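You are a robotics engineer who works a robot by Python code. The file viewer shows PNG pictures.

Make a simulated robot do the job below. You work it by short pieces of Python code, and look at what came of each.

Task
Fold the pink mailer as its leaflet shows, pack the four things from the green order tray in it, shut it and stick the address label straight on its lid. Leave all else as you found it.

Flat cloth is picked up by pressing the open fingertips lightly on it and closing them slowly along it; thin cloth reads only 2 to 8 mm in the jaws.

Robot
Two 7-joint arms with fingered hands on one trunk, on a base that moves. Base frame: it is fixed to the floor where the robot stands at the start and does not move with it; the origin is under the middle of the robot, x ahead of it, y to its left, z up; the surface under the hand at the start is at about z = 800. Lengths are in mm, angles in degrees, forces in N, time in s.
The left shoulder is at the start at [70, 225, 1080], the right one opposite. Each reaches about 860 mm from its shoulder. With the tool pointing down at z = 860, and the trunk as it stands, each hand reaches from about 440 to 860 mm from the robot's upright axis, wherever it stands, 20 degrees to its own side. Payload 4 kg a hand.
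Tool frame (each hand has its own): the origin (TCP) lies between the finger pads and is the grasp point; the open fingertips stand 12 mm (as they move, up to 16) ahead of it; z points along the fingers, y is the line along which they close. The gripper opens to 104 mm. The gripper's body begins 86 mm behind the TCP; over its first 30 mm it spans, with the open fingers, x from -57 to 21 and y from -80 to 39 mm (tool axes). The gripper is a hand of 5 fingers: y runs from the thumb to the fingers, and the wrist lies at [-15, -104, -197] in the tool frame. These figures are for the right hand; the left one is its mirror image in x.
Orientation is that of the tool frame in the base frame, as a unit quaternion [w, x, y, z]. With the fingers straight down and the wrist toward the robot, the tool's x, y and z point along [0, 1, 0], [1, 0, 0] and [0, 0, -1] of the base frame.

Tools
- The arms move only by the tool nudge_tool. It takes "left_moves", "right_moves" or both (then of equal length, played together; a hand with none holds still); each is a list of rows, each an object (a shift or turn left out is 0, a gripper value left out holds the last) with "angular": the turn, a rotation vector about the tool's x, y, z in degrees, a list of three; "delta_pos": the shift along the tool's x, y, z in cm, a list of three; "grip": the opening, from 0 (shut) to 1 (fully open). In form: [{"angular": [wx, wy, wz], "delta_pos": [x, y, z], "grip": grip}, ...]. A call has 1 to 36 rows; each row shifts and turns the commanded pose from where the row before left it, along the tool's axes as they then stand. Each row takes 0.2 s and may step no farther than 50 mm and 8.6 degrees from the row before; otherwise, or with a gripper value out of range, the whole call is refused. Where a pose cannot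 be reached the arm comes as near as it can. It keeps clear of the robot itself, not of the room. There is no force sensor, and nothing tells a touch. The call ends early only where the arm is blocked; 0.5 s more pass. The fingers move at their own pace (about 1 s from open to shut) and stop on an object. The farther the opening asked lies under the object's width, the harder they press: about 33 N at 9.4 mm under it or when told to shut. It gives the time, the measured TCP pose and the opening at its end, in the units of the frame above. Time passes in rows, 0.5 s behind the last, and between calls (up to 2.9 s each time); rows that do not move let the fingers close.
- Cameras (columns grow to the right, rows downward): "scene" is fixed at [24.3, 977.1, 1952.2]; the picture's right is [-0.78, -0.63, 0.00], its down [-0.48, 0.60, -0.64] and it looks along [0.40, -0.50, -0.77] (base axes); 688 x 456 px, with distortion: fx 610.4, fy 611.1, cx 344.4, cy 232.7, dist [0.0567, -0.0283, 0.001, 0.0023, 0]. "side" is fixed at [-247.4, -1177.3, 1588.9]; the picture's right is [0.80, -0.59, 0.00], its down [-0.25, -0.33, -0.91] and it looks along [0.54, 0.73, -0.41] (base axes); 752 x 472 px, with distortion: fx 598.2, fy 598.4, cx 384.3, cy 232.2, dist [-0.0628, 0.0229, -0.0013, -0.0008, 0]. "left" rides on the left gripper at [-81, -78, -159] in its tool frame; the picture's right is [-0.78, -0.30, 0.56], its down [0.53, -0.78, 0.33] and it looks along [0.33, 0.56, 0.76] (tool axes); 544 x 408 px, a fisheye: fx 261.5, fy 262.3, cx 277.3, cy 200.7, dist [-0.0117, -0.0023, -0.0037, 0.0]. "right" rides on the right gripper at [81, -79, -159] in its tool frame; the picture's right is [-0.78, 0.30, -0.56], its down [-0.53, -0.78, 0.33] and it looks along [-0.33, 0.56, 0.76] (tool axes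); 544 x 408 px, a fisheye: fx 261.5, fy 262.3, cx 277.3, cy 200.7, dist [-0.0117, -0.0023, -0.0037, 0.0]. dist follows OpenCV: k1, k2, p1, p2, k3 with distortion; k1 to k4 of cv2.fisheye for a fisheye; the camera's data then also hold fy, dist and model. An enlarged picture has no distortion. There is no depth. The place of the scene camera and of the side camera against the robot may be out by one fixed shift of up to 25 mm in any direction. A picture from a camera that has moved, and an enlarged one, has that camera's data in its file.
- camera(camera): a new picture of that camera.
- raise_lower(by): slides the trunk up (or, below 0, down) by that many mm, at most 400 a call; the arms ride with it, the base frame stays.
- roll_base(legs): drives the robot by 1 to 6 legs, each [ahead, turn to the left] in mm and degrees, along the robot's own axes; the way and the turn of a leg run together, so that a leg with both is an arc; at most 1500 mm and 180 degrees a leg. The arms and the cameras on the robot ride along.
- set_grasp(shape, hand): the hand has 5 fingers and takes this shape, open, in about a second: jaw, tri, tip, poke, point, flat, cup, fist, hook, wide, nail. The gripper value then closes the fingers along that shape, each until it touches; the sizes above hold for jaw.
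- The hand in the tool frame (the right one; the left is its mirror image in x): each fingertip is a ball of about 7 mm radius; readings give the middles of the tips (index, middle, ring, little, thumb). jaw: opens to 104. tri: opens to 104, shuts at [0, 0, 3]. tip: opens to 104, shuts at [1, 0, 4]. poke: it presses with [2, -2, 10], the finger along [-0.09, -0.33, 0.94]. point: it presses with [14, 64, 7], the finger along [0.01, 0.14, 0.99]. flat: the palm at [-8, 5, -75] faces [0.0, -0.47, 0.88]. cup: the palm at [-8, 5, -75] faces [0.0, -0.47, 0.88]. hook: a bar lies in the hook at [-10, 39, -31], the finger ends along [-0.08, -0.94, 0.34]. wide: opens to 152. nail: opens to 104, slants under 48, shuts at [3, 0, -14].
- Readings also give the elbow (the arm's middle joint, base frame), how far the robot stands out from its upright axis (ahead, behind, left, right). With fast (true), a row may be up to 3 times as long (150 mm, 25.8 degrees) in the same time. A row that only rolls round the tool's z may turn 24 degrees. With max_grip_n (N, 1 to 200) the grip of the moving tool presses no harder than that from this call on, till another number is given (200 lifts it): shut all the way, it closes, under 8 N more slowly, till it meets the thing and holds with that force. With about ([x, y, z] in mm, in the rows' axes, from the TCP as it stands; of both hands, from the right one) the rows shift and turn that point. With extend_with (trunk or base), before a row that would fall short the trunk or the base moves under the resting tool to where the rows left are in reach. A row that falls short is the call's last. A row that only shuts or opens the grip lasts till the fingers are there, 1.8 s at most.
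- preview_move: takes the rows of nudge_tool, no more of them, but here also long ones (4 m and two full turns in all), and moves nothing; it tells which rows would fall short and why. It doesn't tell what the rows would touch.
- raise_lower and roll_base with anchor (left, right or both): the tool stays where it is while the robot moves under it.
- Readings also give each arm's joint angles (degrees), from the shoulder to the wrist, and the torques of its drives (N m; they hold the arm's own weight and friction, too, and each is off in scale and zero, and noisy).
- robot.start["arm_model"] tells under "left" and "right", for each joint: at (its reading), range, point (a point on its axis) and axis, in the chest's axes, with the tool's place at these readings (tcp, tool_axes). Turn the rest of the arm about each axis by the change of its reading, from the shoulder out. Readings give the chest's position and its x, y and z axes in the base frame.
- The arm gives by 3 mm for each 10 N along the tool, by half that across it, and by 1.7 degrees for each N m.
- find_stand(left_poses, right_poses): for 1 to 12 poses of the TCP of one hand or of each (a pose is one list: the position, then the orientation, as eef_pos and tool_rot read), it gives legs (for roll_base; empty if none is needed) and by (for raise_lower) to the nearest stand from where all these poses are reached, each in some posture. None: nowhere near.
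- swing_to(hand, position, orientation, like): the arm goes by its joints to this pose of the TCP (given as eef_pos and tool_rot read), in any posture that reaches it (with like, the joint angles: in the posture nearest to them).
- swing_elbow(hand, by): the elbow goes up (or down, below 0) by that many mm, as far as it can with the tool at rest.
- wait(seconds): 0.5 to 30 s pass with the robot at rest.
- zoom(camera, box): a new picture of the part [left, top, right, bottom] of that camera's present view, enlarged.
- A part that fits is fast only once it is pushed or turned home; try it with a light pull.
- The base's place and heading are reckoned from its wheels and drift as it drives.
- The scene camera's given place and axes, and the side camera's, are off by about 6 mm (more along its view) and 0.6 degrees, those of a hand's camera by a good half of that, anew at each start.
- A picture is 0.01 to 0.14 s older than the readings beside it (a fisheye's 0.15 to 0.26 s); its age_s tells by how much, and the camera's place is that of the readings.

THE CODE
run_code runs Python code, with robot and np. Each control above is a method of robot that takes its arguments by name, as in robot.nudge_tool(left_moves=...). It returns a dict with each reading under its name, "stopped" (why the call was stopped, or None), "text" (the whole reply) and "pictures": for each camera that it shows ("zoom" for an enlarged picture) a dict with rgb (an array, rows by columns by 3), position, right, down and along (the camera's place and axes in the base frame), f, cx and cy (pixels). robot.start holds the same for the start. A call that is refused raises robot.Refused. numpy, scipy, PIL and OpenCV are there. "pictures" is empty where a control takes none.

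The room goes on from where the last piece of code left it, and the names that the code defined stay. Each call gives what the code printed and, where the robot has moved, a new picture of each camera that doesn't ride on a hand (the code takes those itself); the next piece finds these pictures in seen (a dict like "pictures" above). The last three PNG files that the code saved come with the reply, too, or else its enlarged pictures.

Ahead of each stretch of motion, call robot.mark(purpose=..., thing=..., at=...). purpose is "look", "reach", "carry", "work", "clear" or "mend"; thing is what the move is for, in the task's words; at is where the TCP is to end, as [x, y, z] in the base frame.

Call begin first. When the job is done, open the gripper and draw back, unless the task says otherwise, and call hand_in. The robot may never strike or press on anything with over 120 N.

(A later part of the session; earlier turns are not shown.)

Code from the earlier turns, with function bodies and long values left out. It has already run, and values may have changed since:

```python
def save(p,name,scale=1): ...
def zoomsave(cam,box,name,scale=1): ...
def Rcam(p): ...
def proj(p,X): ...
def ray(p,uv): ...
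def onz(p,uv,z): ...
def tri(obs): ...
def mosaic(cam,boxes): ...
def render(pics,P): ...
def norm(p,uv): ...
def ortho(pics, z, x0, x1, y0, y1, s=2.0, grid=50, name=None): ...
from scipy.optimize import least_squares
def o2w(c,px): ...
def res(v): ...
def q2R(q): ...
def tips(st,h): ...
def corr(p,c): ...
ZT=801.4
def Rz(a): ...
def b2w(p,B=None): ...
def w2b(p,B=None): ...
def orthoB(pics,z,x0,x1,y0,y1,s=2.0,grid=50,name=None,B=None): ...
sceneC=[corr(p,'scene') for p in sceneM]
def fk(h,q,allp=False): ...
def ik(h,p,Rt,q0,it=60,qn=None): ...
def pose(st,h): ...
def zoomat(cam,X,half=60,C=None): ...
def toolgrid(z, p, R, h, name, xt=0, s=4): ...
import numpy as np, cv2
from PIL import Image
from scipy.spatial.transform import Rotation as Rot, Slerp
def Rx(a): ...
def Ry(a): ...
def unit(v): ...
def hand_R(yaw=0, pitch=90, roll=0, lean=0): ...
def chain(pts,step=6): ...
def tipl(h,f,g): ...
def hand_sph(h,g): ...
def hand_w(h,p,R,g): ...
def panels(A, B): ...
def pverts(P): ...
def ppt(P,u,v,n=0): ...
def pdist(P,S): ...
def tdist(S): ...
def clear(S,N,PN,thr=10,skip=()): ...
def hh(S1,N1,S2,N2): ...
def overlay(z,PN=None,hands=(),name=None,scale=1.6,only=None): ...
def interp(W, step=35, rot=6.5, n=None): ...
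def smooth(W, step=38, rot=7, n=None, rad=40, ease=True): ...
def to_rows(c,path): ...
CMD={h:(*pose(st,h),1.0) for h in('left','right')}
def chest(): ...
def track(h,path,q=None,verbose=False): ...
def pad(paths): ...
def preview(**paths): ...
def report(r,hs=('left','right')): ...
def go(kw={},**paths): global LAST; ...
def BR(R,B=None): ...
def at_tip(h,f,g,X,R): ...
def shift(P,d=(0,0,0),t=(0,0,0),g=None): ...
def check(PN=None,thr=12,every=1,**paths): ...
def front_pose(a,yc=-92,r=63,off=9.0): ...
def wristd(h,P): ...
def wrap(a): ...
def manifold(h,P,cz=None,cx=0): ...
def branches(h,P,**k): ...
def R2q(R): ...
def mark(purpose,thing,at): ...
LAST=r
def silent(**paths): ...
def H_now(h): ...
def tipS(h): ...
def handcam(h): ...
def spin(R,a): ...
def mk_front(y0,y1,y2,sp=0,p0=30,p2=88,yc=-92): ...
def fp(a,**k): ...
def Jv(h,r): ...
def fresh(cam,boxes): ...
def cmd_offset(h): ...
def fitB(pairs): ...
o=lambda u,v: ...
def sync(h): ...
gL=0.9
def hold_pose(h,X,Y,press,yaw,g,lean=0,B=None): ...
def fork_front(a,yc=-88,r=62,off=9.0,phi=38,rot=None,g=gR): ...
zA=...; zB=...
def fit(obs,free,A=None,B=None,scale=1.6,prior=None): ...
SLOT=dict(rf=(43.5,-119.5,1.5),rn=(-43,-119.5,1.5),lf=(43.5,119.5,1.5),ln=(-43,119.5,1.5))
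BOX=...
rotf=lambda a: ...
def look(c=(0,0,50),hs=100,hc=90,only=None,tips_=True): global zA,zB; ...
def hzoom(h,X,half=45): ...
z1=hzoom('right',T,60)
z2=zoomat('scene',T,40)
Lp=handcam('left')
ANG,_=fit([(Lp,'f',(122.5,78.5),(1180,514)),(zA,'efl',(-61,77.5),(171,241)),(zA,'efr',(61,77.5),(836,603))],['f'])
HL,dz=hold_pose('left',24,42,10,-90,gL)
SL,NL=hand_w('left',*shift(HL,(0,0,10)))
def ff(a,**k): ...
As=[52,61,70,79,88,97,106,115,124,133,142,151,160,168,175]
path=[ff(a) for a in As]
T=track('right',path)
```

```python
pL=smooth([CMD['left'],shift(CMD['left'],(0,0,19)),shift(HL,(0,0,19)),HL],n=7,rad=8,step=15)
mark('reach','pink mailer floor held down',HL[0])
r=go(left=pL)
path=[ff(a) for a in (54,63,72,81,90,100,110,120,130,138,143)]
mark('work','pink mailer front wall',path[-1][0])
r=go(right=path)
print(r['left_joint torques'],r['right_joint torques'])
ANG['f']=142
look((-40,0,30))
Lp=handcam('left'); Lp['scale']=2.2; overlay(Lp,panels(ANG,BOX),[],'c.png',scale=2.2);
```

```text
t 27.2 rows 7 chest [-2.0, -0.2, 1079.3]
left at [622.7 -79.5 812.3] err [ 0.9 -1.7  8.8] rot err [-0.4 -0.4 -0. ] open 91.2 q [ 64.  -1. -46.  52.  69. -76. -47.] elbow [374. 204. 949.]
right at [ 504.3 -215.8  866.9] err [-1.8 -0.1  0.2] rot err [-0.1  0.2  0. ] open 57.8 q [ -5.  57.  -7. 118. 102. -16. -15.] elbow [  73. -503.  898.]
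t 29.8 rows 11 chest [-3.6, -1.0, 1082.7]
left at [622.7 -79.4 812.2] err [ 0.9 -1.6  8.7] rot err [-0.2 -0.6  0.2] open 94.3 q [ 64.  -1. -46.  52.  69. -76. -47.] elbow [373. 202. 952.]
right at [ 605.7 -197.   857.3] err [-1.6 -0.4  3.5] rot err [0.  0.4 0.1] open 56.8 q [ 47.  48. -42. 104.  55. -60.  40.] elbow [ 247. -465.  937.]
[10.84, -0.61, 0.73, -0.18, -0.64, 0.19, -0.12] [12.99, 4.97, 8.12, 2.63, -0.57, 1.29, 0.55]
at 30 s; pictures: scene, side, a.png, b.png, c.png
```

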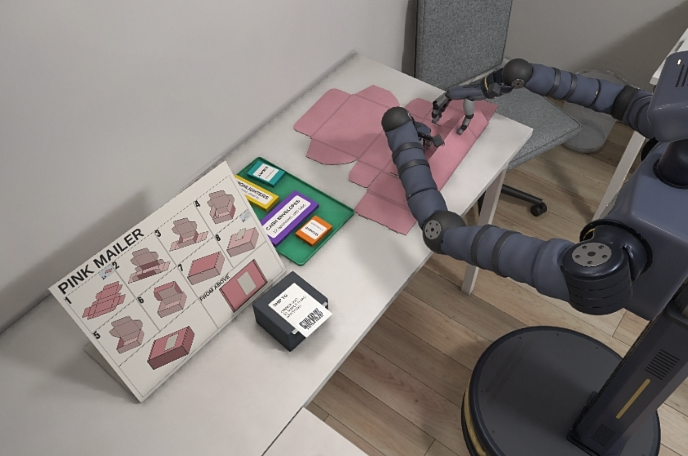

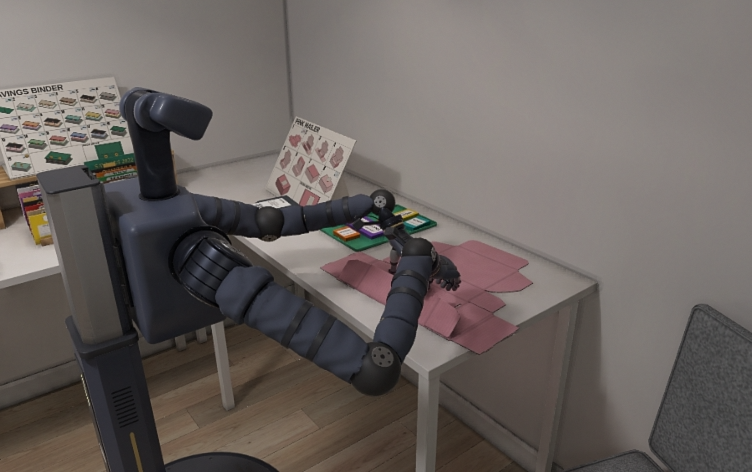

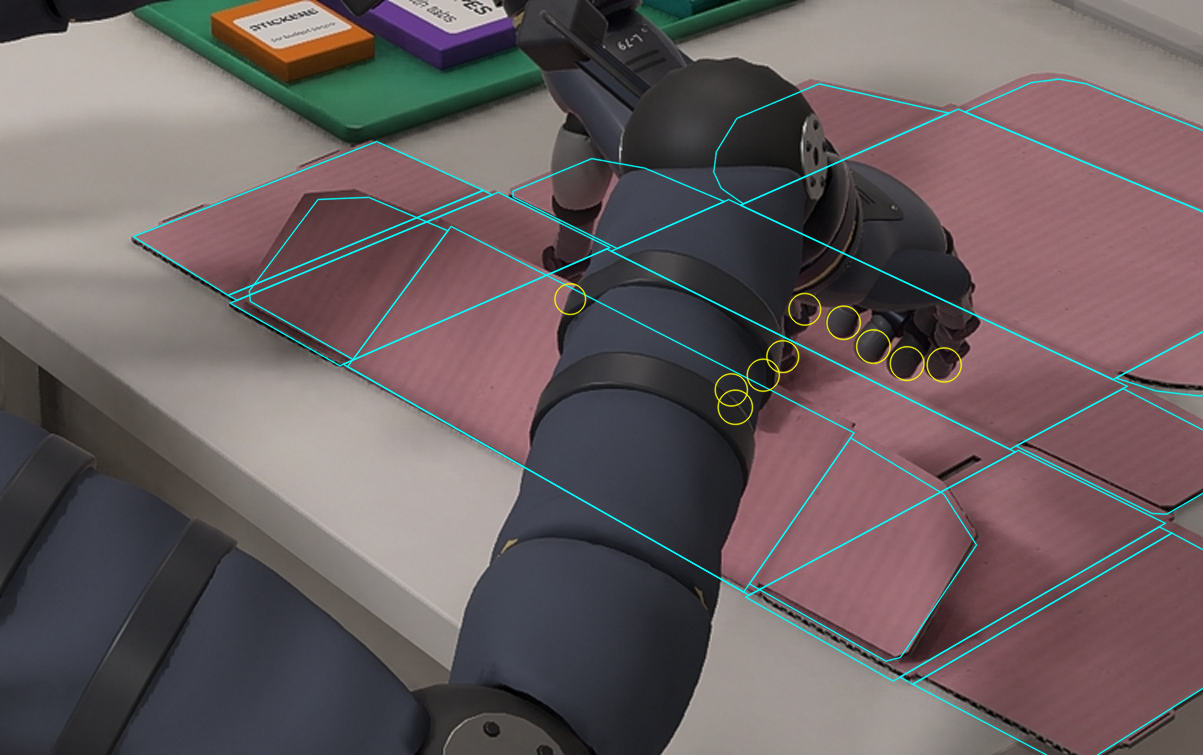

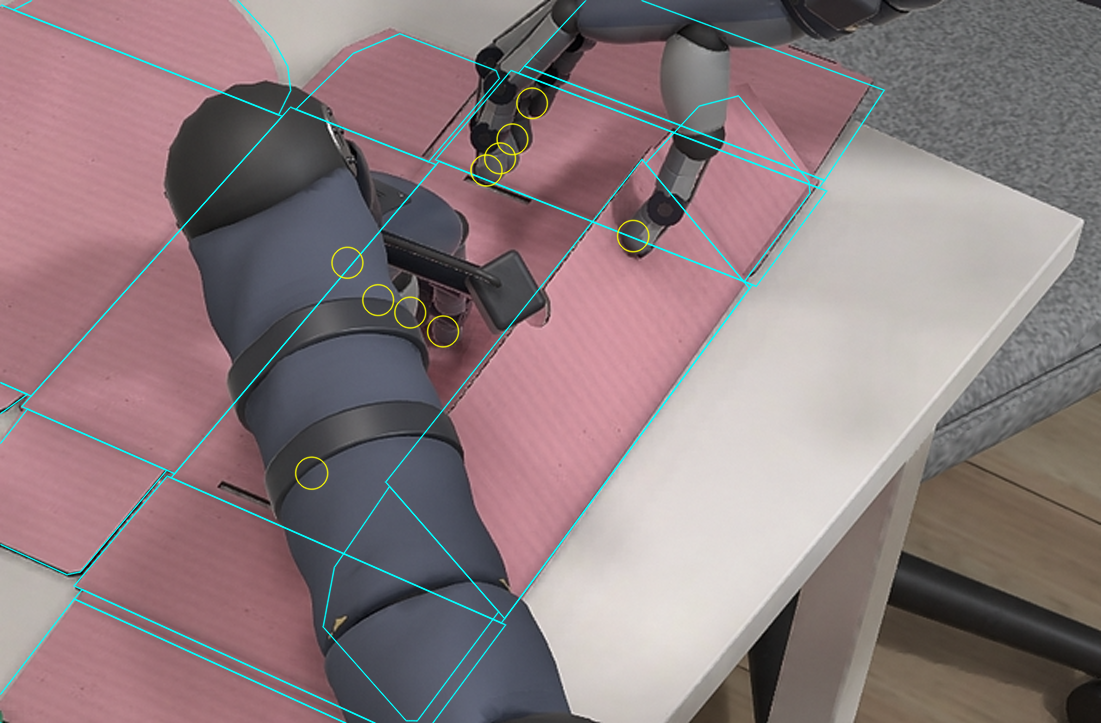

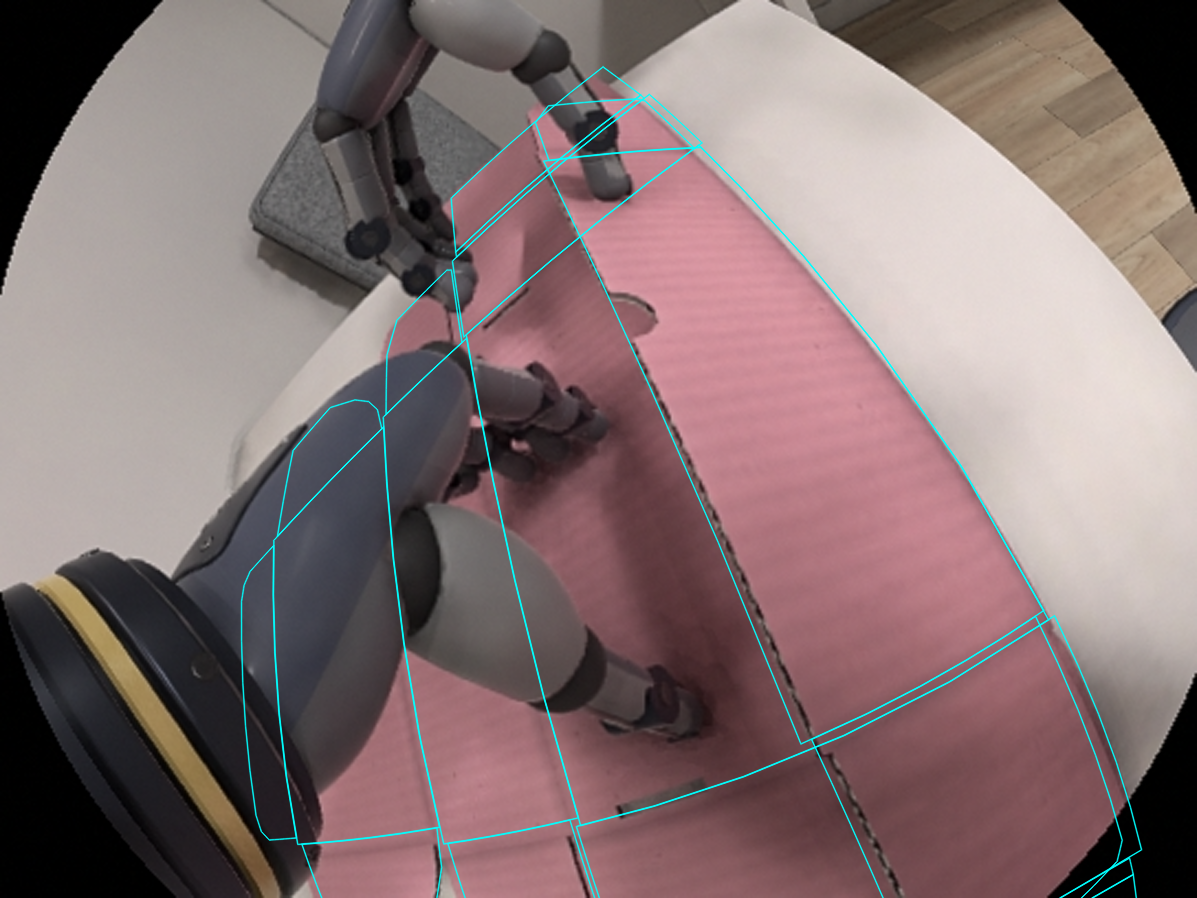

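```python
path=[ff(a) for a in (150,157,163)]
mark('work','pink mailer front wall',path[-1][0])
r=go(right=path)
print(r['left_joint torques'],r['right_joint torques'])
ANG['f']=159
look((-40,0,30))
```

```text
t 30.9 rows 3 chest [-4.4, 0.5, 1081.7]
left at [621.8 -78.9 813.8] err [-0.  -1.1 10.3] rot err [-0.1 -0.8  0.2] open 95.2 q [ 64.  -1. -46.  52.  69. -76. -48.] elbow [373. 202. 952.]
right at [ 614.6 -195.9  855.8] err [-3.8 -1.4 17. ] rot err [-0.1  0.8 -0.2] open 60.3 q [ 47.  47. -44. 105.  45. -61.  42.] elbow [ 252. -458.  930.]
[10.48, -0.78, 1.19, 0.79, -0.03, -0.22, -0.07] [4.79, 4.19, 1.08, -1.53, -0.79, 0.07, 0.1]
at 31 s; pictures: scene, side, a.png, b.png
```

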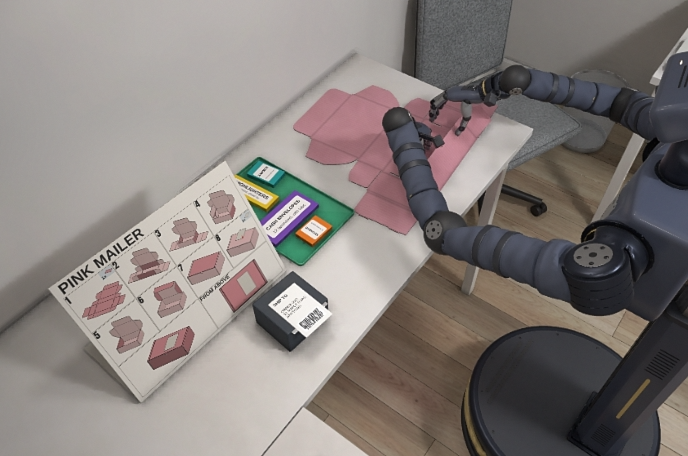

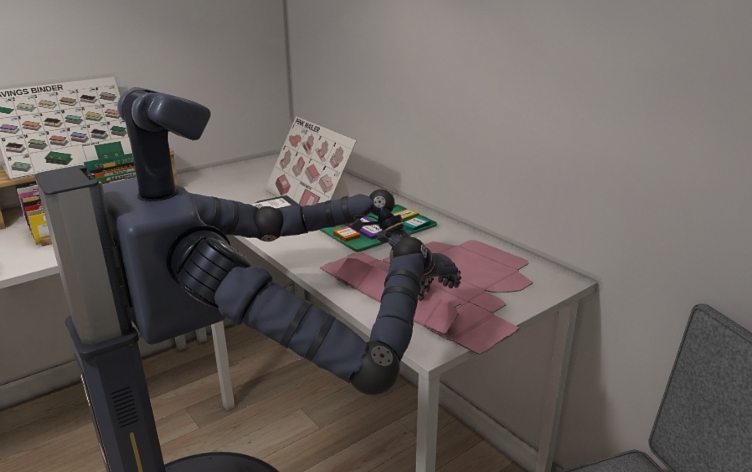

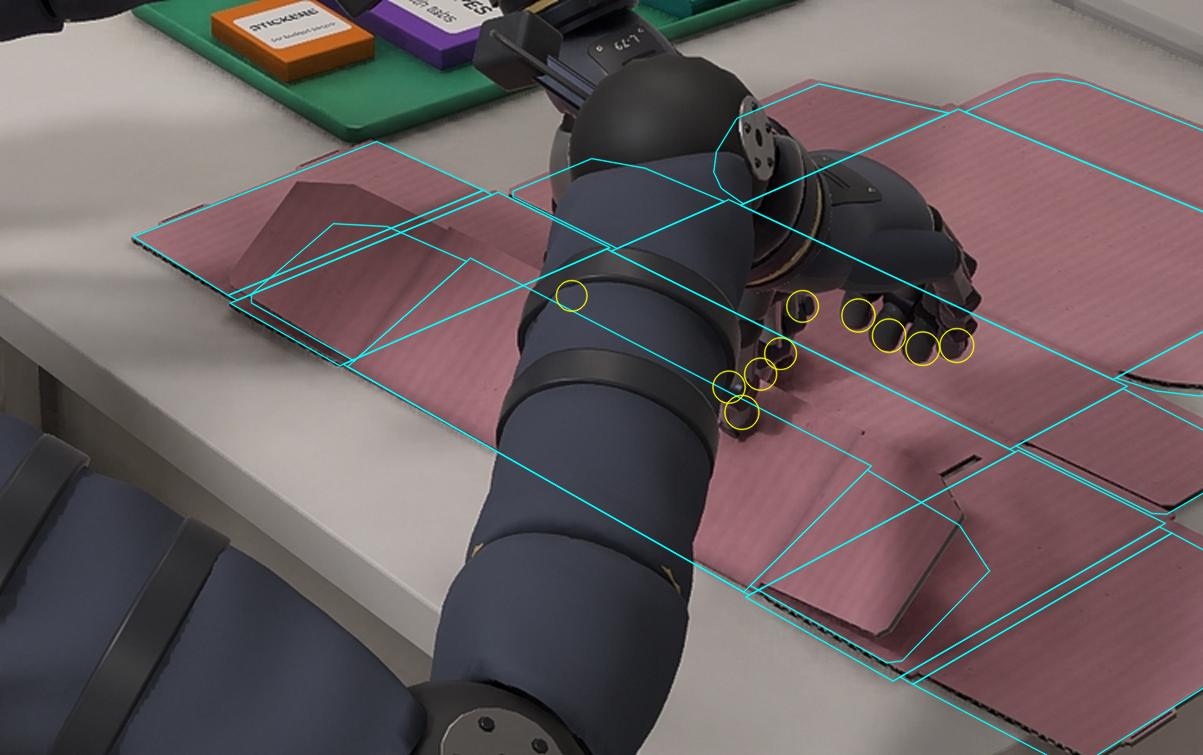

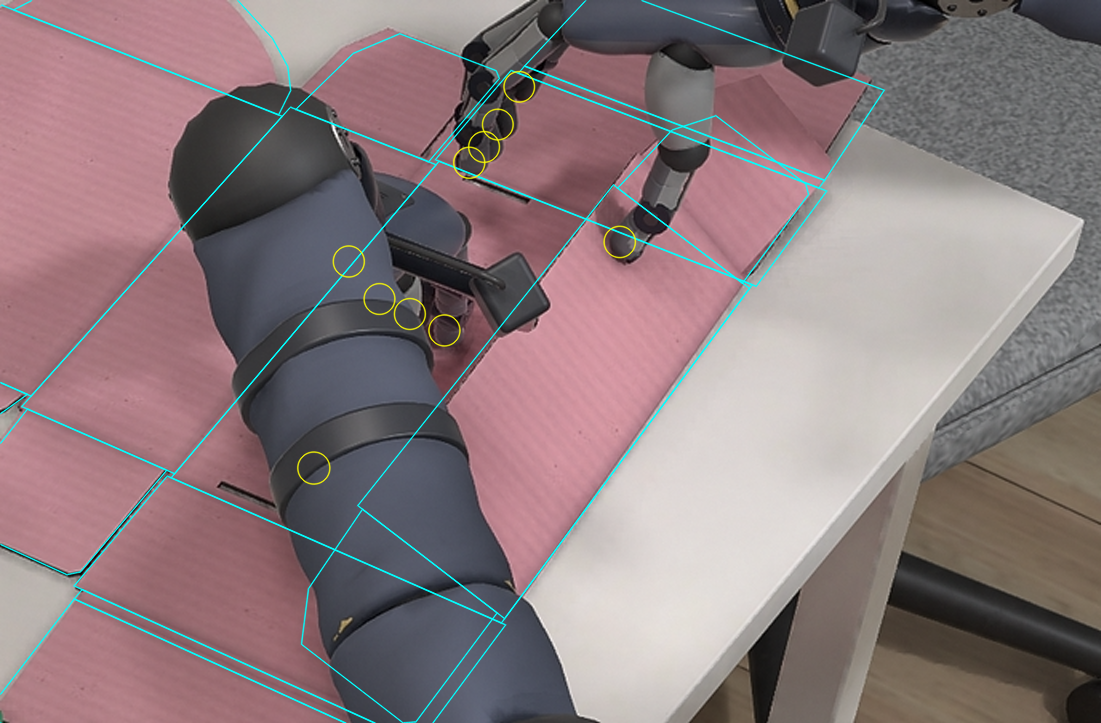

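```python
mark('work','pink mailer front wall',ff(146)[0])
r=go(right=[ff(154),ff(146)])
print(r['right_joint torques'])
r=robot.wait(seconds=10); LAST=r; report(r,('right',)); print(r['right_joint torques'])
path=[ff(a) for a in (138,126,114,102,90,79,69,62)]
mark('clear','pink mailer front wall',path[-1][0])
r=go(right=path)
ANG['f']=69
look((-40,0,30))
Lp=handcam('left'); Lp['scale']=2.2; overlay(Lp,panels(ANG,BOX),[],'c.png',scale=2.2);
```

```text
t 31.8 rows 2 chest [-2.4, 0.7, 1081.7]
left at [621.4 -78.4 813.3] err [-0.4 -0.6  9.8] rot err [-0.2 -0.8  0.1] open 91.4 q [ 64.  -2. -46.  52.  69. -76. -48.] elbow [373. 202. 951.]
right at [ 608.  -196.6  854.9] err [-1.3 -0.6  3.1] rot err [-0.4  0.4 -0.2] open 50.9 q [ 47.  48. -42. 104.  52. -61.  40.] elbow [ 247. -463.  936.]
[13.1, 6.02, 8.78, 2.15, -0.68, 1.42, 0.5]
right at [ 610.3 -195.9  854.9] err [1.  0.1 3.1] rot err [-0.2  0.1 -0.3] open 59.2 q [ 46.  48. -42. 104.  52. -60.  40.] elbow [ 246. -462.  936.]
[11.7, 6.01, 7.53, 2.54, -0.4, 0.64, 0.38]
t 44.2 rows 8 chest [-1.6, 0.1, 1079.0]
left at [621.  -78.4 813.5] err [-0.8 -0.6 10. ] rot err [-0.5 -0.8 -0.1] open 93.6 q [ 64.  -1. -46.  52.  69. -76. -48.] elbow [373. 204. 948.]
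right at [ 524.4 -213.6  872.3] err [ 0.6 -0.  -0. ] rot err [-0.  -0.1 -0.1] open 56.3 q [ 13.  68. -25. 116.  89. -16.  15.] elbow [ 113. -528.  958.]
at 44 s; pictures: scene, side, a.png, b.png, c.png
```

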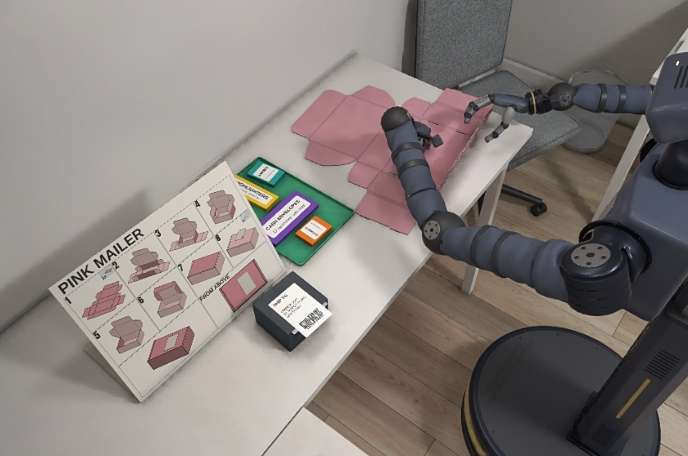

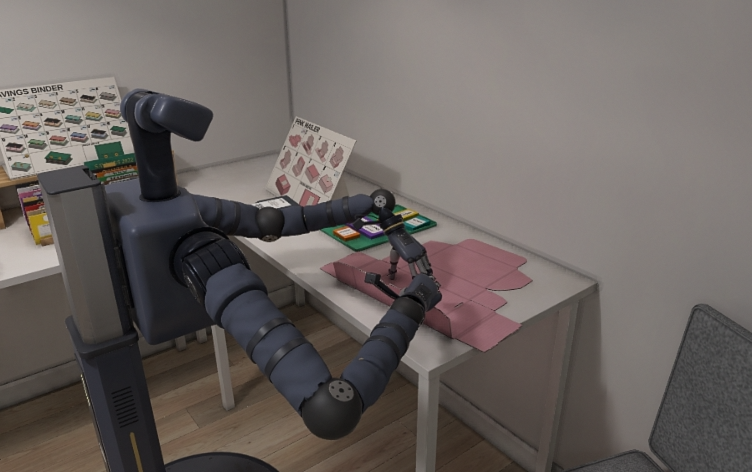

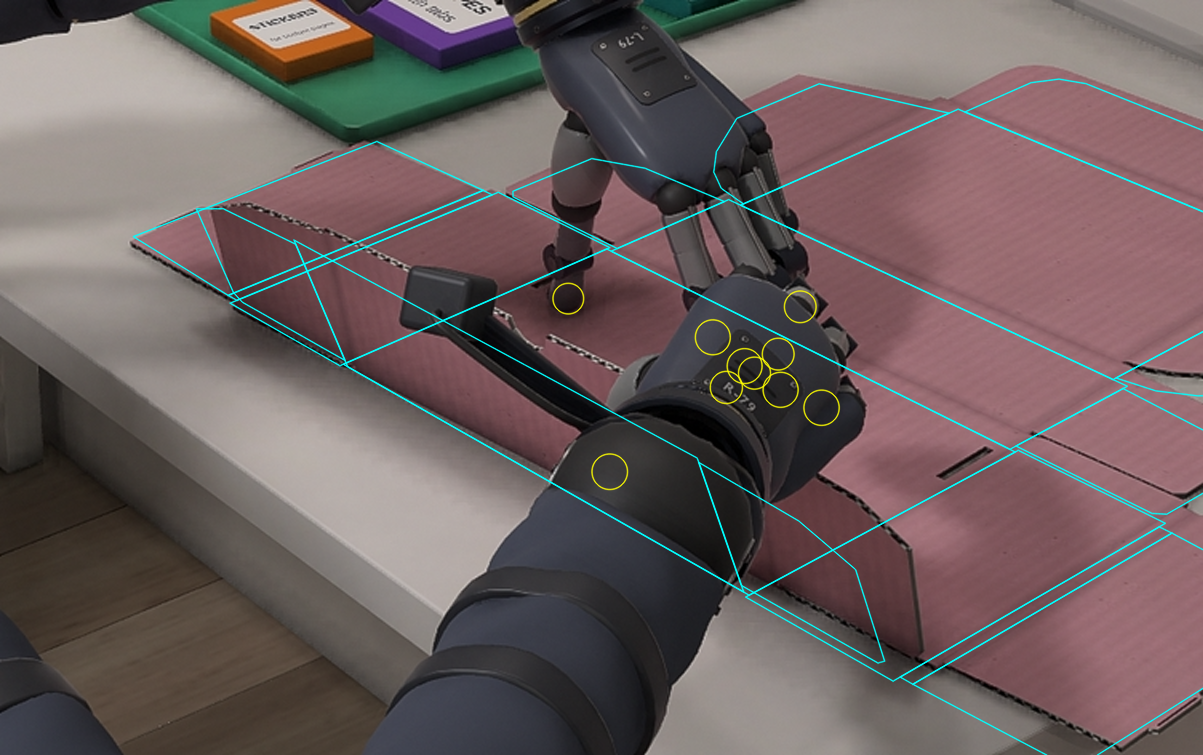

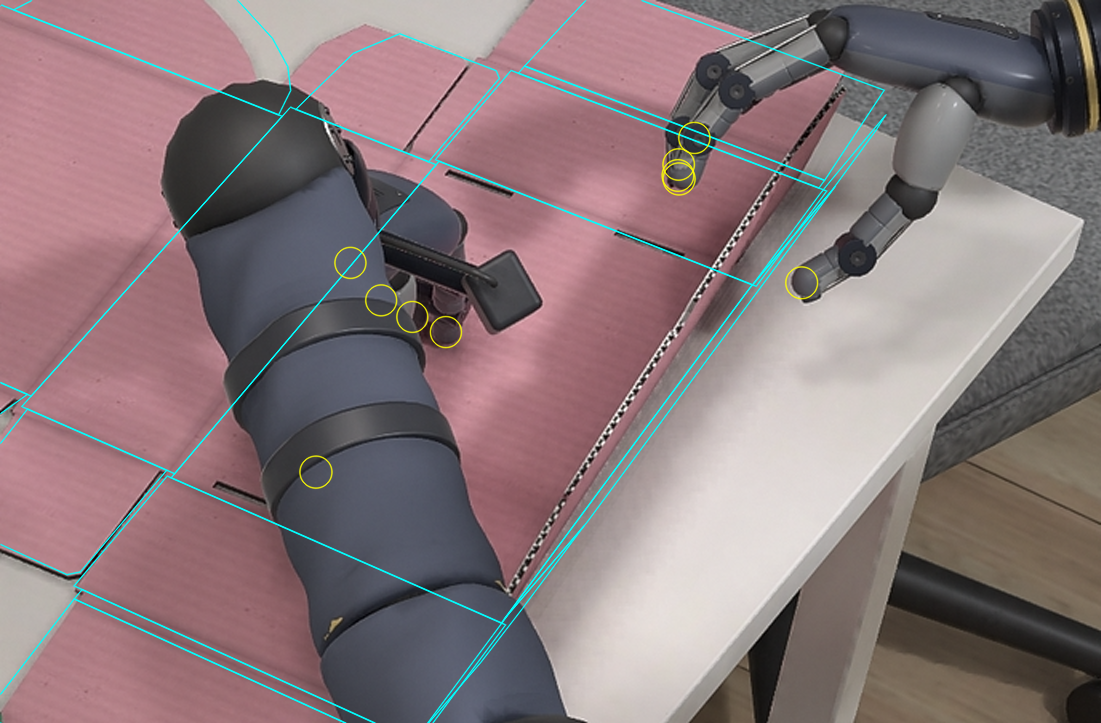

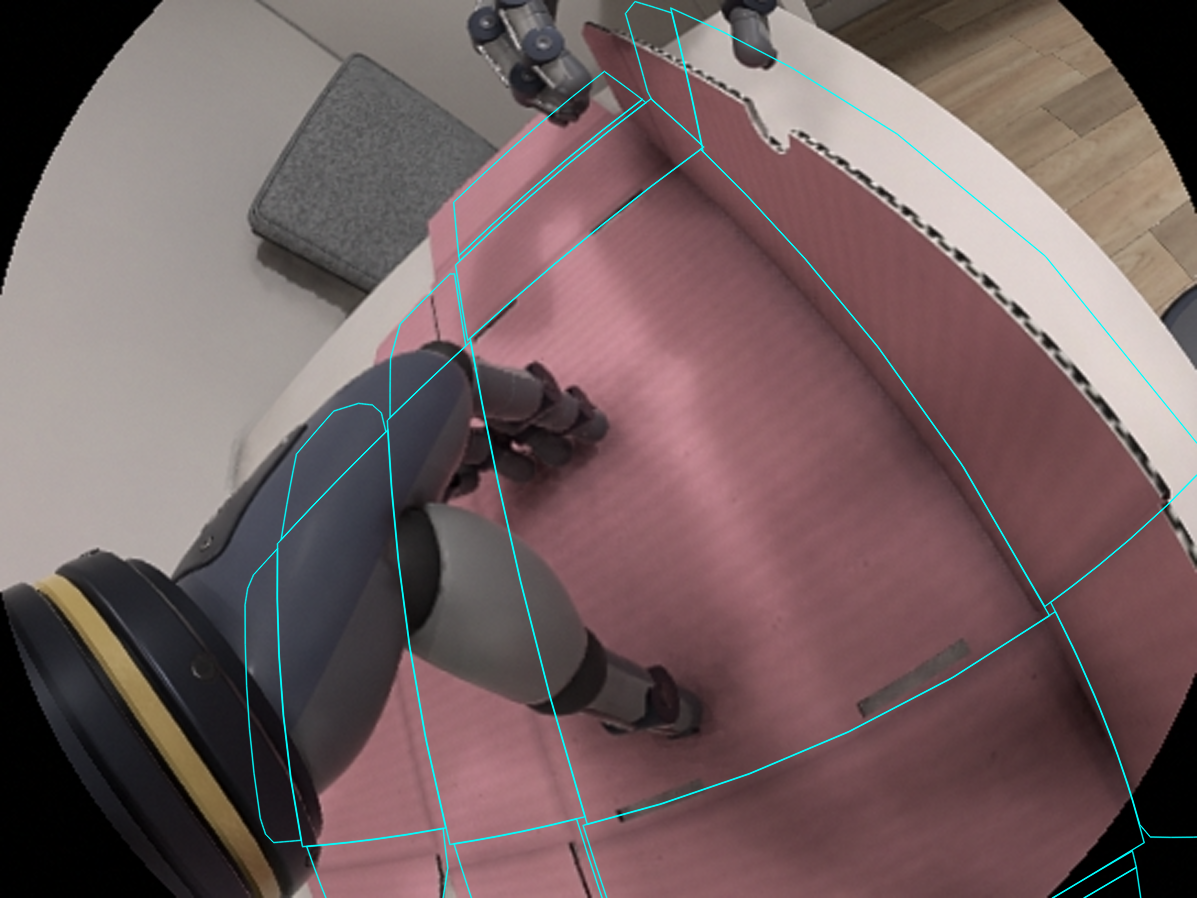

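```python
ANG['f']=80
ANG,BOX=fit([(zB,'base',SLOT['rf'],(479,183)),(zB,'base',SLOT['rn'],(650,244)),(zA,'base',SLOT['rf'],(965,463)),(Lp,'base',SLOT['ln'],(914,678)),(Lp,'base',SLOT['lf'],(660,800)),
 (zA,'il',(-76,76.5),(131,244)),(Lp,'f',(122.5,77),(1166,496)),(zA,'efl',(-61,77.5),(210,208)),(zA,'efr',(61,77.5),(910,548))],['x','y','yaw','f'])
PN=panels(ANG,BOX); overlay(zA,PN,[],'a.png'); overlay(zB,PN,[],'b.png')
sc=fresh('scene',[[215,145,330,221],[250,190,365,266],[300,140,415,216]])
Image.fromarray(np.hstack([ortho(sceneC,804,600,1000,130,420,2),ortho(sc,804,600,1000,130,420,2)])).save('c.png')
```

```text
{'x': 607.6, 'y': -120.2, 'yaw': 8.5, 'f': 75.2} res [2.1 2.6 1.5 2.2 2.7 1.6 3.1 2.5 2.5]
at 44 s; pictures: a.png, b.png, c.png
```

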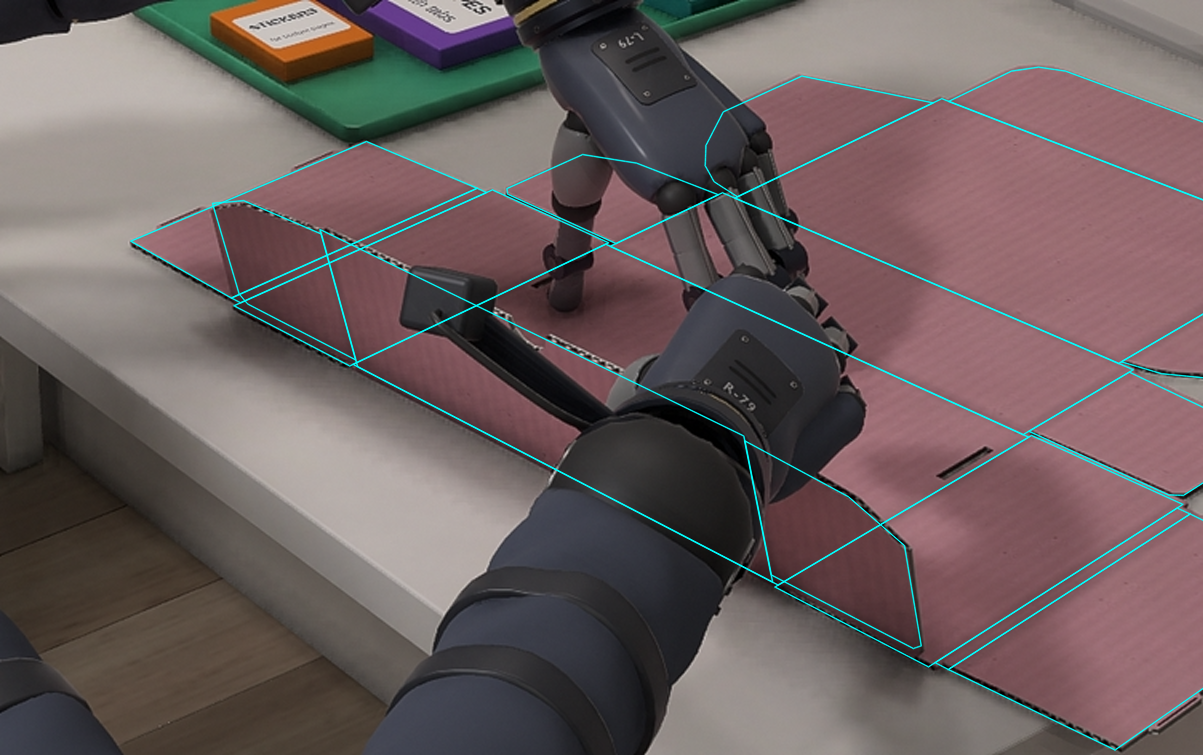

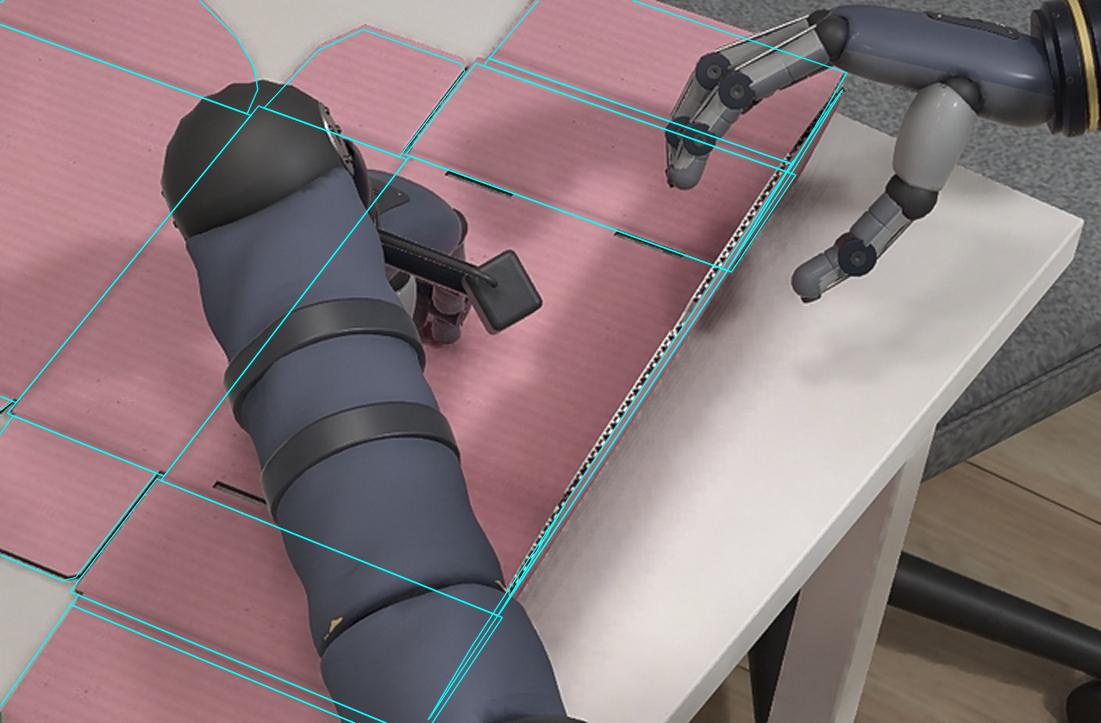

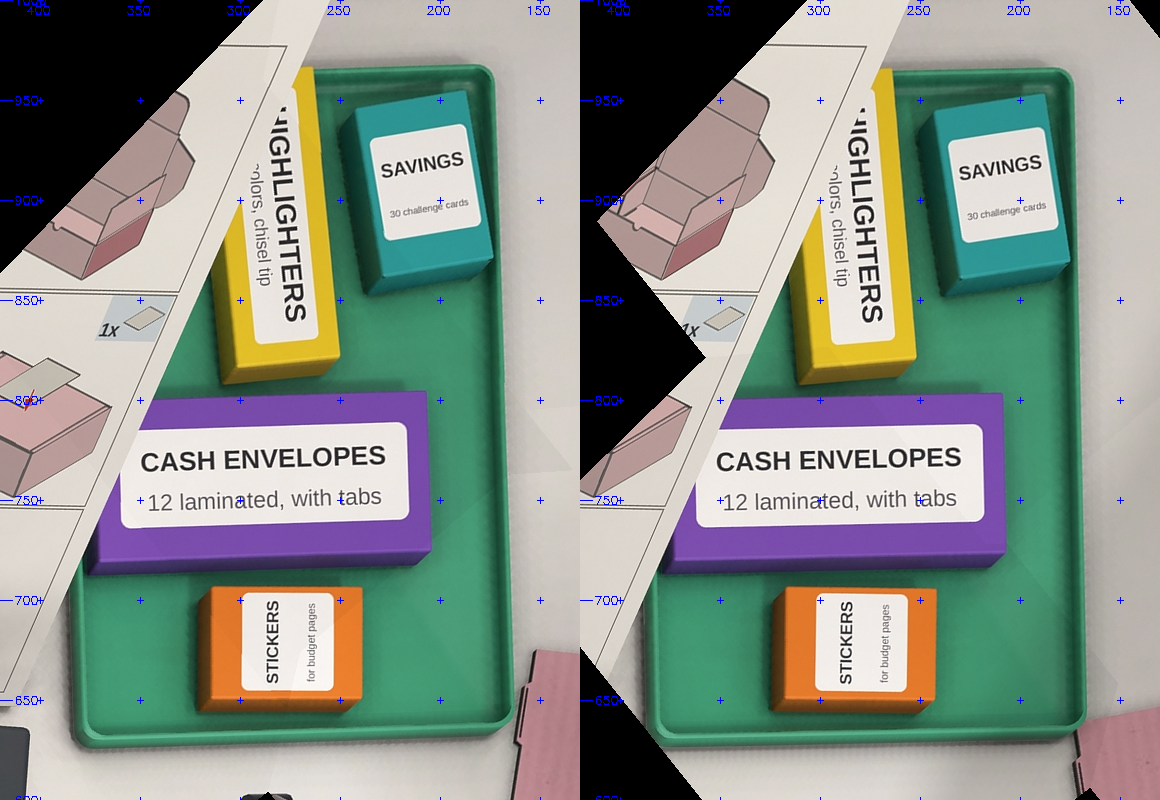

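```python
ANG['f']=76
BA=dict(c=np.array([542,-212,ZT]),yaw=-10)
def sb(a): return a if a<33 else a-0.69*(a-33)
def lidc(a,d):
    c=0
    for k in range(30):
        Gl=0.033*np.cos(np.radians(a+c)); Gb=Gl+0.03*np.cos(np.radians(a))
        F=(0.0043*sb(a)+Gb)/((79*np.cos(np.radians(c))+d)/1000); c=max(0,(F*d/1000-Gl)/0.004)
    return c,F
def back_pose(a,B,d=55,off=8.5,Y=None):
    c,F=lidc(a,d) if a>0 else (0,0)
    Y=np.interp(a,[0,12,45],[-152,-146,-108]) if Y is None else Y
    X=ppt(panels(dict(b=a,lid=c),B)['lid'],-Y,d,-off)
    R=hand_R(yaw=np.interp(a,[0,50],[80,90]),pitch=np.interp(a,[0,20,60,100,140],[2,8,28,55,78]),roll=np.interp(a,[0,60,100,140],[122,88,48,5]))
    return at_tip('right','ix',1.0,X,BR(R,B)),c
rel=(w2b(CMD['left'][0]),Rz(-BOX['yaw'])@CMD['left'][1]); print(rel[0],w2b(tips(LAST,'left')))
HLl,_=hold_pose('left',18,42,0,-90,gL,lean=33,B=BA); print('lean check, wrist',w2b(HLl[0]+HLl[1]@[15,-104,-197],BA))
SL,NL=hand_w('left',*HLl)
As=[-6,0,10,20,30,45,60,75,90,100,110,120,130,140]
path=[back_pose(a,BA)[0] for a in As]
for a,P in zip(As,path):
    c=back_pose(a,BA)[1]; pn=panels({**ANG,'b':max(a,0),'lid':c},BA); S,N=hand_w('right',*P)
    print(a,round(c),P[0].round(),int(wristd('right',P)),clear(S,N,pn,16),hh(S,N,SL,NL),'L',clear(SL,NL,pn,15,skip=('base','table')))
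```

```text
[20.33 39.74  2.06] [[ 10.53 -14.74   9.57]
 [ 27.8  -15.71  10.09]
 [ 43.59 -15.44  13.17]
 [ 59.68 -13.61  29.91]
 [ 22.08  92.63   7.58]]
lean check, wrist [-72.83 154.8  181.92]
-6 0 [ 676. -383.  806.] 589 ['ebr:th 7', 'wr:ix 8', 'ir:palm -12', 'table:mdT 14'] 125(thT-rgT) L []
0 0 [ 677. -384.  820.] 586 ['wr:ix -5', 'ir:palm -1', 'table:mdT 12'] 127(thT-rgT) L []
10 3 [ 675. -379.  841.] 577 ['wr:ix -9', 'table:mdT 9'] 121(thT-ltT) L []
20 7 [ 668. -369.  863.] 564 ['ebr:lt 9', 'lid:ixT 15', 'wr:ix -9', 'table:rgT 11'] 112(thT-ltT) L []
30 13 [ 657. -357.  883.] 546 ['ebr:lt 12', 'lid:ixT 5', 'wr:ix -9'] 103(thT-ltT) L []
45 17 [ 633. -340.  905.] 519 ['lid:ixT -4', 'wr:md -9'] 92(thT-rg) L []
60 20 [ 602. -339.  918.] 493 ['lid:ixT -3', 'wr:ix -10'] 97(thT-rg) L []
75 23 [ 568. -343.  919.] 474 ['lid:ixT -2', 'wr:ix -10'] 110(thT-md) L []
90 26 [ 537. -350.  914.] 465 ['lid:ixT -0', 'wr:palm -14'] 109(ixT-lt) L []
100 28 [ 518. -355.  907.] 463 ['lid:ixT -0', 'wr:palm 1'] 100(ixT-rg) L ['lid:palm 12', 'wl:wrist 11']
110 30 [ 503. -361.  898.] 467 ['lid:ixT -0', 'wr:ixT 2'] 93(ixT-rg) L ['b:ltT 9', 'lid:wrist -19', 'wl:wrist -29', 'tk:wrist -7']
120 31 [ 492. -365.  887.] 473 ['lid:ixT -0', 'wr:ixT 2'] 87(ixT-md) L ['b:lt -3', 'lid:palm -16', 'wl:wrist -14', 'tk:wrist 9']
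130 33 [ 484. -368.  874.] 481 ['lid:ixT 0', 'wr:ixT 2'] 83(ixT-md) L ['b:ltT -3', 'lid:th -17', 'wl:cam 2', 'tk:cam 2']
140 34 [ 481. -370.  859.] 490 ['lid:ixT -0', 'wr:ixT 2'] 79(mdT-md) L ['b:rg -9', 'lid:th -13', 'wl:th 15']
at 44 s; pictures: none, as the robot has not moved
```

```python
_HS={}
def hand_sph_c(h,g):
    k=(h,round(float(g),3))
    if k not in _HS: _HS[k]=hand_sph(h,g)
    return _HS[k]
def hand_w(h,p,R,g):
    S,N=hand_sph_c(h,g); return np.c_[S[:,:3]@R.T+p,S[:,3]],N
def keycost(h,K,v,margin):
    R=K['R']@Rot.from_rotvec(np.radians(v[:3])).as_matrix()
    g=float(np.clip(K['g'],0,1))
    P=at_tip(h,K['f'],g,K['X'](v[3:]) if callable(K['X']) else K['X'],R); S,N=hand_w(h,*P); out=[]
    tip=P[0]+R@tipl(h,K['f'],g); dt=np.linalg.norm(S[:,:3]-tip,axis=1)
    near=np.isin(N,[f+s for f in K.get('ok',[K['f']]) for s in('','T')])
    for pn in K['pn'] if isinstance(K['pn'],list) else [K['pn']]:
        for k,Pn in pn.items():
            d=pdist(Pn,S); m=np.full(len(S),float(K.get('margin',margin)))
            if k in K['touch']: m=np.where(near,np.clip((dt-25)*0.12-1.0,-1.0,margin),np.minimum(m,np.maximum(dt*0.15,1)))
            out.append(np.sqrt((np.maximum(m-d,0)**2).sum()+1e-9))
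    out.append(2*np.sqrt((np.maximum(K.get('mt',margin)-tdist(S),0)**2).sum()+1e-9))
    if K.get('other') is not None:
        O=K['other']; d=np.linalg.norm(S[:,None,:3]-O[None,:,:3],axis=-1)-S[:,None,3]-O[None,:,3]; out.append(np.sqrt((np.maximum(30-d.min(1),0)**2).sum()+1e-9))
    else: out.append(0)
    w=wristd(h,P); out+=[max(0,w-605)*.5,max(0,260-w)*.5]
    return np.array(out),P
def optimise(h,keys,margin=12,wr=0.04,ws=0.25,nx=0,wx=0.1,nfev=25):
    n=3+nx; v0=np.zeros((len(keys),n))
    def f(v):
        v=v.reshape(-1,n); out=[keycost(h,K,x,margin)[0] for K,x in zip(keys,v)]
        out+=[np.r_[wr*x[:3]*K.get('wr',1),wx*x[3:]] for K,x in zip(keys,v)]+[ws*(b-a) for a,b in zip(v[:-1],v[1:])]
        return np.concatenate(out)
    from scipy.sparse import lil_matrix
    m=[len(keycost(h,K,v0[0],margin)[0]) for K in keys]; k=len(keys); sp=lil_matrix((sum(m)+k*n+(k-1)*n,k*n)); r0=0
    for i in range(k): sp[r0:r0+m[i],i*n:(i+1)*n]=1; r0+=m[i]
    for i in range(k): sp[r0:r0+n,i*n:(i+1)*n]=1; r0+=n
    for i in range(k-1): sp[r0:r0+n,i*n:(i+2)*n]=1; r0+=n
    s=least_squares(f,v0.ravel(),jac_sparsity=sp,diff_step=None,x_scale=10,max_nfev=nfev,jac='2-point')
    v=s.x.reshape(-1,n); return [keycost(h,K,x,margin)[1] for K,x in zip(keys,v)],v
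def show(h,keys,Ps,thr=12,q=None):
    T=track(h,interp([Ps[0]]+Ps,n=3),q=q)[2::3]
    for K,P,t in zip(keys,Ps,T):
        S,N=hand_w(h,*P); pn=K['pn'][0] if isinstance(K['pn'],list) else K['pn']
        O=K.get('other'); oh='' if O is None else hh(S,N,O,['o']*len(O))
        print(K.get('name'),P[0].round().astype(int),int(wristd(h,P)),clear(S,N,pn,thr),oh,t[0].round().astype(int),'IKERR' if t[1]>1 else '')
def back_keys(B,As,SLo=None):
    keys=[]
    for a in As:
        d=np.interp(a,[0,60],[70,55]); c=lidc(a,d)[0] if a>0 else 0
        Y=np.interp(a,[0,12,50],[-158,-152,-112]); pn=panels({**ANG,'b':a,'lid':c},B)
        R=hand_R(yaw=np.interp(a,[0,50],[88,100]),pitch=np.interp(a,[0,20,60,100,140],[0,5,28,55,78]),roll=np.interp(a,[0,60,100,140],[135,85,45,5]))
        keys.append(dict(name=a,f='ix',ok=['ix','md'],g=1.0,R=BR(R,B),X=(lambda x,P=pn['lid'],Y=Y,d=d:ppt(P,-Y-x[0],d,-8.5)),pn=pn,touch=('lid','wr'),other=SLo if a<=100 else None))
    return keys
import time; t_=time.time()
As=[0,10,20,32,45,60,75,90,105,120,140]
keys=back_keys(BA,As,SL); Ps,v=optimise('right',keys,nx=1,wx=0.5)
print(time.time()-t_); print(v.round()); show('right',keys,Ps,q=[28,49,-13,60,112,-64,50])
```

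```text
14.152250289916992
[[ -4.  14.  -1.  -3.]
 [ -2.  15.  -4.  -3.]
 [-14.   2.  -1.  -2.]
 [-14.   5.  -4.  -4.]
 [-17.  11.  -8. -10.]
 [-21.  16.  -8. -12.]
 [  6.  13.  -6.  -3.]
 [  4.   6.  -3.  -1.]
 [  2.   2.  -1.  -0.]
 [  1.   1.  -0.  -0.]
 [  0.   0.  -0.  -0.]]
0 [ 696 -399  830] 605 ['wr:ix -2', 'ir:palm 12'] 157(thT-o) [ 40  39 -10  45 105 -60  51] 
10 [ 686 -395  851] 605 ['wr:ix -4'] 149(thT-o) [ 38  36  -1  46 105 -64  38] 
20 [ 678 -373  874] 553 ['wr:ix -9'] 121(thT-o) [ 33  43  -6  68  90 -56  50] 
32 [ 656 -363  891] 532 ['wr:ix -9'] 106(thT-o) [ 26  41   1  75  94 -53  36] 
45 [ 633 -354  897] 524 ['ebr:lt 12', 'lid:ixT 7', 'wr:ix -8'] 95(thT-o) [ 21  34  11  78 100 -54  15] 
60 [ 605 -348  900] 517 ['ebr:lt 12', 'lid:ixT 4', 'wr:ix -8'] 90(thT-o) [ 18  28  20  79 105 -60  -3] 
75 [ 575 -368  914] 591 ['lid:ixT 0', 'wr:ixT 0'] 128(ixT-o) [ 43  41   1  53 108 -94 -20] 
90 [ 545 -369  913] 550 ['lid:ixT 0', 'wr:ixT 0'] 113(ixT-o) [ 36  49  -3  69 110 -89 -28] 
105 [ 519 -371  903] 526 ['lid:ixT 0', 'wr:ixT 0']  [ 32  55  -4  77 112 -88 -42] 
120 [ 501 -374  887] 519 ['lid:ixT -0', 'wr:ixT 0']  [ 32  59 -10  79 114 -90 -56] 
140 [ 491 -374  859] 521 ['lid:ixT 0', 'wr:ixT 0']  [ 41  61 -25  78 113 -95 -75]
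at 44 s; pictures: none, as the robot has not moved
```

```python
def pdist2(P,S):
    o,R,poly=P; L=(S[:,:3]-o)@R; a=poly; e=np.roll(poly,-1,0)-a
    d=L[:,None,:2]-a[None]; t=np.clip((d*e).sum(-1)/(e*e).sum(-1),0,1); dd=np.linalg.norm(d-t[...,None]*e,axis=-1).min(1)
    cr=e[None,:,0]*d[...,1]-e[None,:,1]*d[...,0]; ins=(cr>=0).all(1)|(cr<=0).all(1)
    return np.where(ins,-dd,dd),L[:,2]
def sdist(P,S,side):
    # side: per sphere -1 must stay outside, +1 inside, 0 either; a sphere on the wrong side within the outline counts as sunk in
    e,n=pdist2(P,S); d=np.hypot(np.maximum(e,0),n)
    wrong=(side*n<0)&(e<0); d=np.where(wrong,-np.minimum(np.abs(n),-e),np.where((side*n<0),np.where(np.abs(n)<30,np.maximum(e,0)+0.5*np.maximum(np.abs(n)-15,0),d),d))
    return d-S[:,3]-1.5
def keycost(h,K,v,margin):
    R=K['R']@Rot.from_rotvec(np.radians(v[:3])).as_matrix(); g=K['g']
    P=at_tip(h,K['f'],g,K['X'](v[3:]) if callable(K['X']) else K['X'],R); S,N=hand_w(h,*P); out=[]
    tip=P[0]+R@tipl(h,K['f'],g); dt=np.linalg.norm(S[:,:3]-tip,axis=1)
    near=np.isin(N,[f+s for f in K.get('ok',[K['f']]) for s in('','T')])
    for pn in K['pn'] if isinstance(K['pn'],list) else [K['pn']]:
        for k,Pn in pn.items():
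            m=np.full(len(S),float(K.get('margin',margin)))
            if k in K['touch']:
                d=sdist(Pn,S,np.where(near,K.get('side',-1),0)); m=np.where(near,np.clip((dt-25)*0.1-1.5,-1.5,margin),np.minimum(m,np.maximum(dt*0.15,1)))
            else: d=pdist(Pn,S)
            out.append(np.sqrt((np.maximum(m-d,0)**2).sum()+1e-9))
    out.append(2*np.sqrt((np.maximum(K.get('mt',margin)-tdist(S),0)**2).sum()+1e-9))
    if K.get('other') is not None:
        O=K['other']; d=np.linalg.norm(S[:,None,:3]-O[None,:,:3],axis=-1)-S[:,None,3]-O[None,:,3]; out.append(np.sqrt((np.maximum(30-d.min(1),0)**2).sum()+1e-9))
    else: out.append(0)
    w=wristd(h,P); out+=[max(0,w-610)*.5,max(0,260-w)*.5]
    return np.array(out),P
def back_keys(B,As,SLo=None):
    keys=[]
    for a in As:
        d=np.interp(a,[0,60],[68,55]); c,F=lidc(a,d) if a>0 else (0,0.4)
        Y=np.interp(a,[0,12,50],[-152,-146,-112]); w=np.degrees(0)+F*max(0,-Y-114.5)/1000/0.0026
        pn=panels({**ANG,'b':a,'lid':c,'wr':w},B); o,Rl,_=pn['lid']
        I=lambda v:np.interp(a,[0,20,45,75,100,140],v)
        z=-Rl[:,0]; y=-Rl[:,2]; R=np.c_[np.cross(y,z),y,z]
        R=R@Ry(-I([0,5,15,20,15,0]))@Rx(I([0,8,16,32,48,72]))@Rz(I([42,25,5,-8,-10,0]))
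        X=ppt(pn['wr'],-d,-Y-114.5,-8.5) if Y<-114.5 else ppt(pn['lid'],-Y,d,-8.5)
        keys.append(dict(name=(a,round(c)),f='ix',ok=['ix','md','rg','lt'],g=float(I([.55,.55,.65,.9,1,1])),R=R,X=X,pn=pn,touch=('lid','wr'),other=SLo if a<=100 else None))
    return keys
keys=back_keys(BA,As,SL)
Ps=[keycost('right',K,np.zeros(3),12)[1] for K in keys]
for P in Ps[::2]: print((Rz(10)@P[1]).T.round(2).tolist())
show('right',keys,Ps,q=[28,49,-13,60,112,-64,50])
```

```text
[[0.74, -0.0, -0.67], [-0.67, -0.0, -0.74], [-0.0, 1.0, 0.0]]
[[0.99, 0.14, 0.07], [0.05, 0.09, -0.99], [-0.14, 0.99, 0.08]]
[[0.52, 0.28, 0.81], [0.78, 0.24, -0.58], [-0.36, 0.93, -0.09]]
[[-0.25, 0.27, 0.93], [0.84, 0.54, 0.07], [-0.49, 0.8, -0.36]]
[[-0.75, 0.11, 0.65], [0.47, 0.78, 0.41], [-0.46, 0.61, -0.64]]
[[-1.0, -0.0, 0.1], [0.03, 0.95, 0.31], [-0.09, 0.31, -0.95]]
(0, 0) [ 758 -409  828] 828 ['wr:mdT -8'] 202(rgT-o) [  83   32  -37    3   82 -114  104] IKERR
(10, 4) [ 742 -403  864] 781 ['wr:mdT -8'] 192(rgT-o) [  83   33  -31    3   77 -113   85] IKERR
(20, 9) [ 719 -393  891] 732 ['wr:rgT -7'] 180(rgT-o) [  82   33  -24    3   76 -109   65] IKERR
(32, 15) [ 687 -379  914] 680 ['lid:ixT 8', 'wr:rgT -5'] 166(rgT-o) [  80   33  -17    3   78 -102   40] IKERR
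(45, 17) [ 655 -366  925] 641 ['lid:ixT 0', 'wr:mdT -1'] 152(rgT-o) [ 77  34 -14   7  85 -97  18] 
(60, 20) [ 616 -362  931] 621 ['lid:ixT -0', 'wr:ixT 0'] 137(mdT-o) [ 58  39 -11  36 101 -97  10] 
(75, 23) [ 577 -365  927] 609 ['lid:ixT -0', 'wr:ixT 0'] 125(mdT-o) [ 52  44 -12  44 113 -98  -9] 
(90, 26) [ 546 -368  916] 607 ['lid:ixT 0', 'wr:ixT 0'] 111(mdT-o) [  51   46  -17   44  120 -103  -28] 
(105, 29) [ 522 -371  899] 600 ['lid:ixT -0', 'wr:ixT 0']  [  50   49  -23   48  125 -105  -45] 
(120, 31) [ 502 -372  881] 579 ['lid:ixT -0', 'wr:ixT 0']  [  47   55  -28   58  126 -102  -59] 
(140, 34) [ 484 -373  852] 526 ['lid:mdT -0', 'wr:ixT 0']  [ 38  64 -27  77 121 -90 -73]
at 44 s; pictures: none, as the robot has not moved
```

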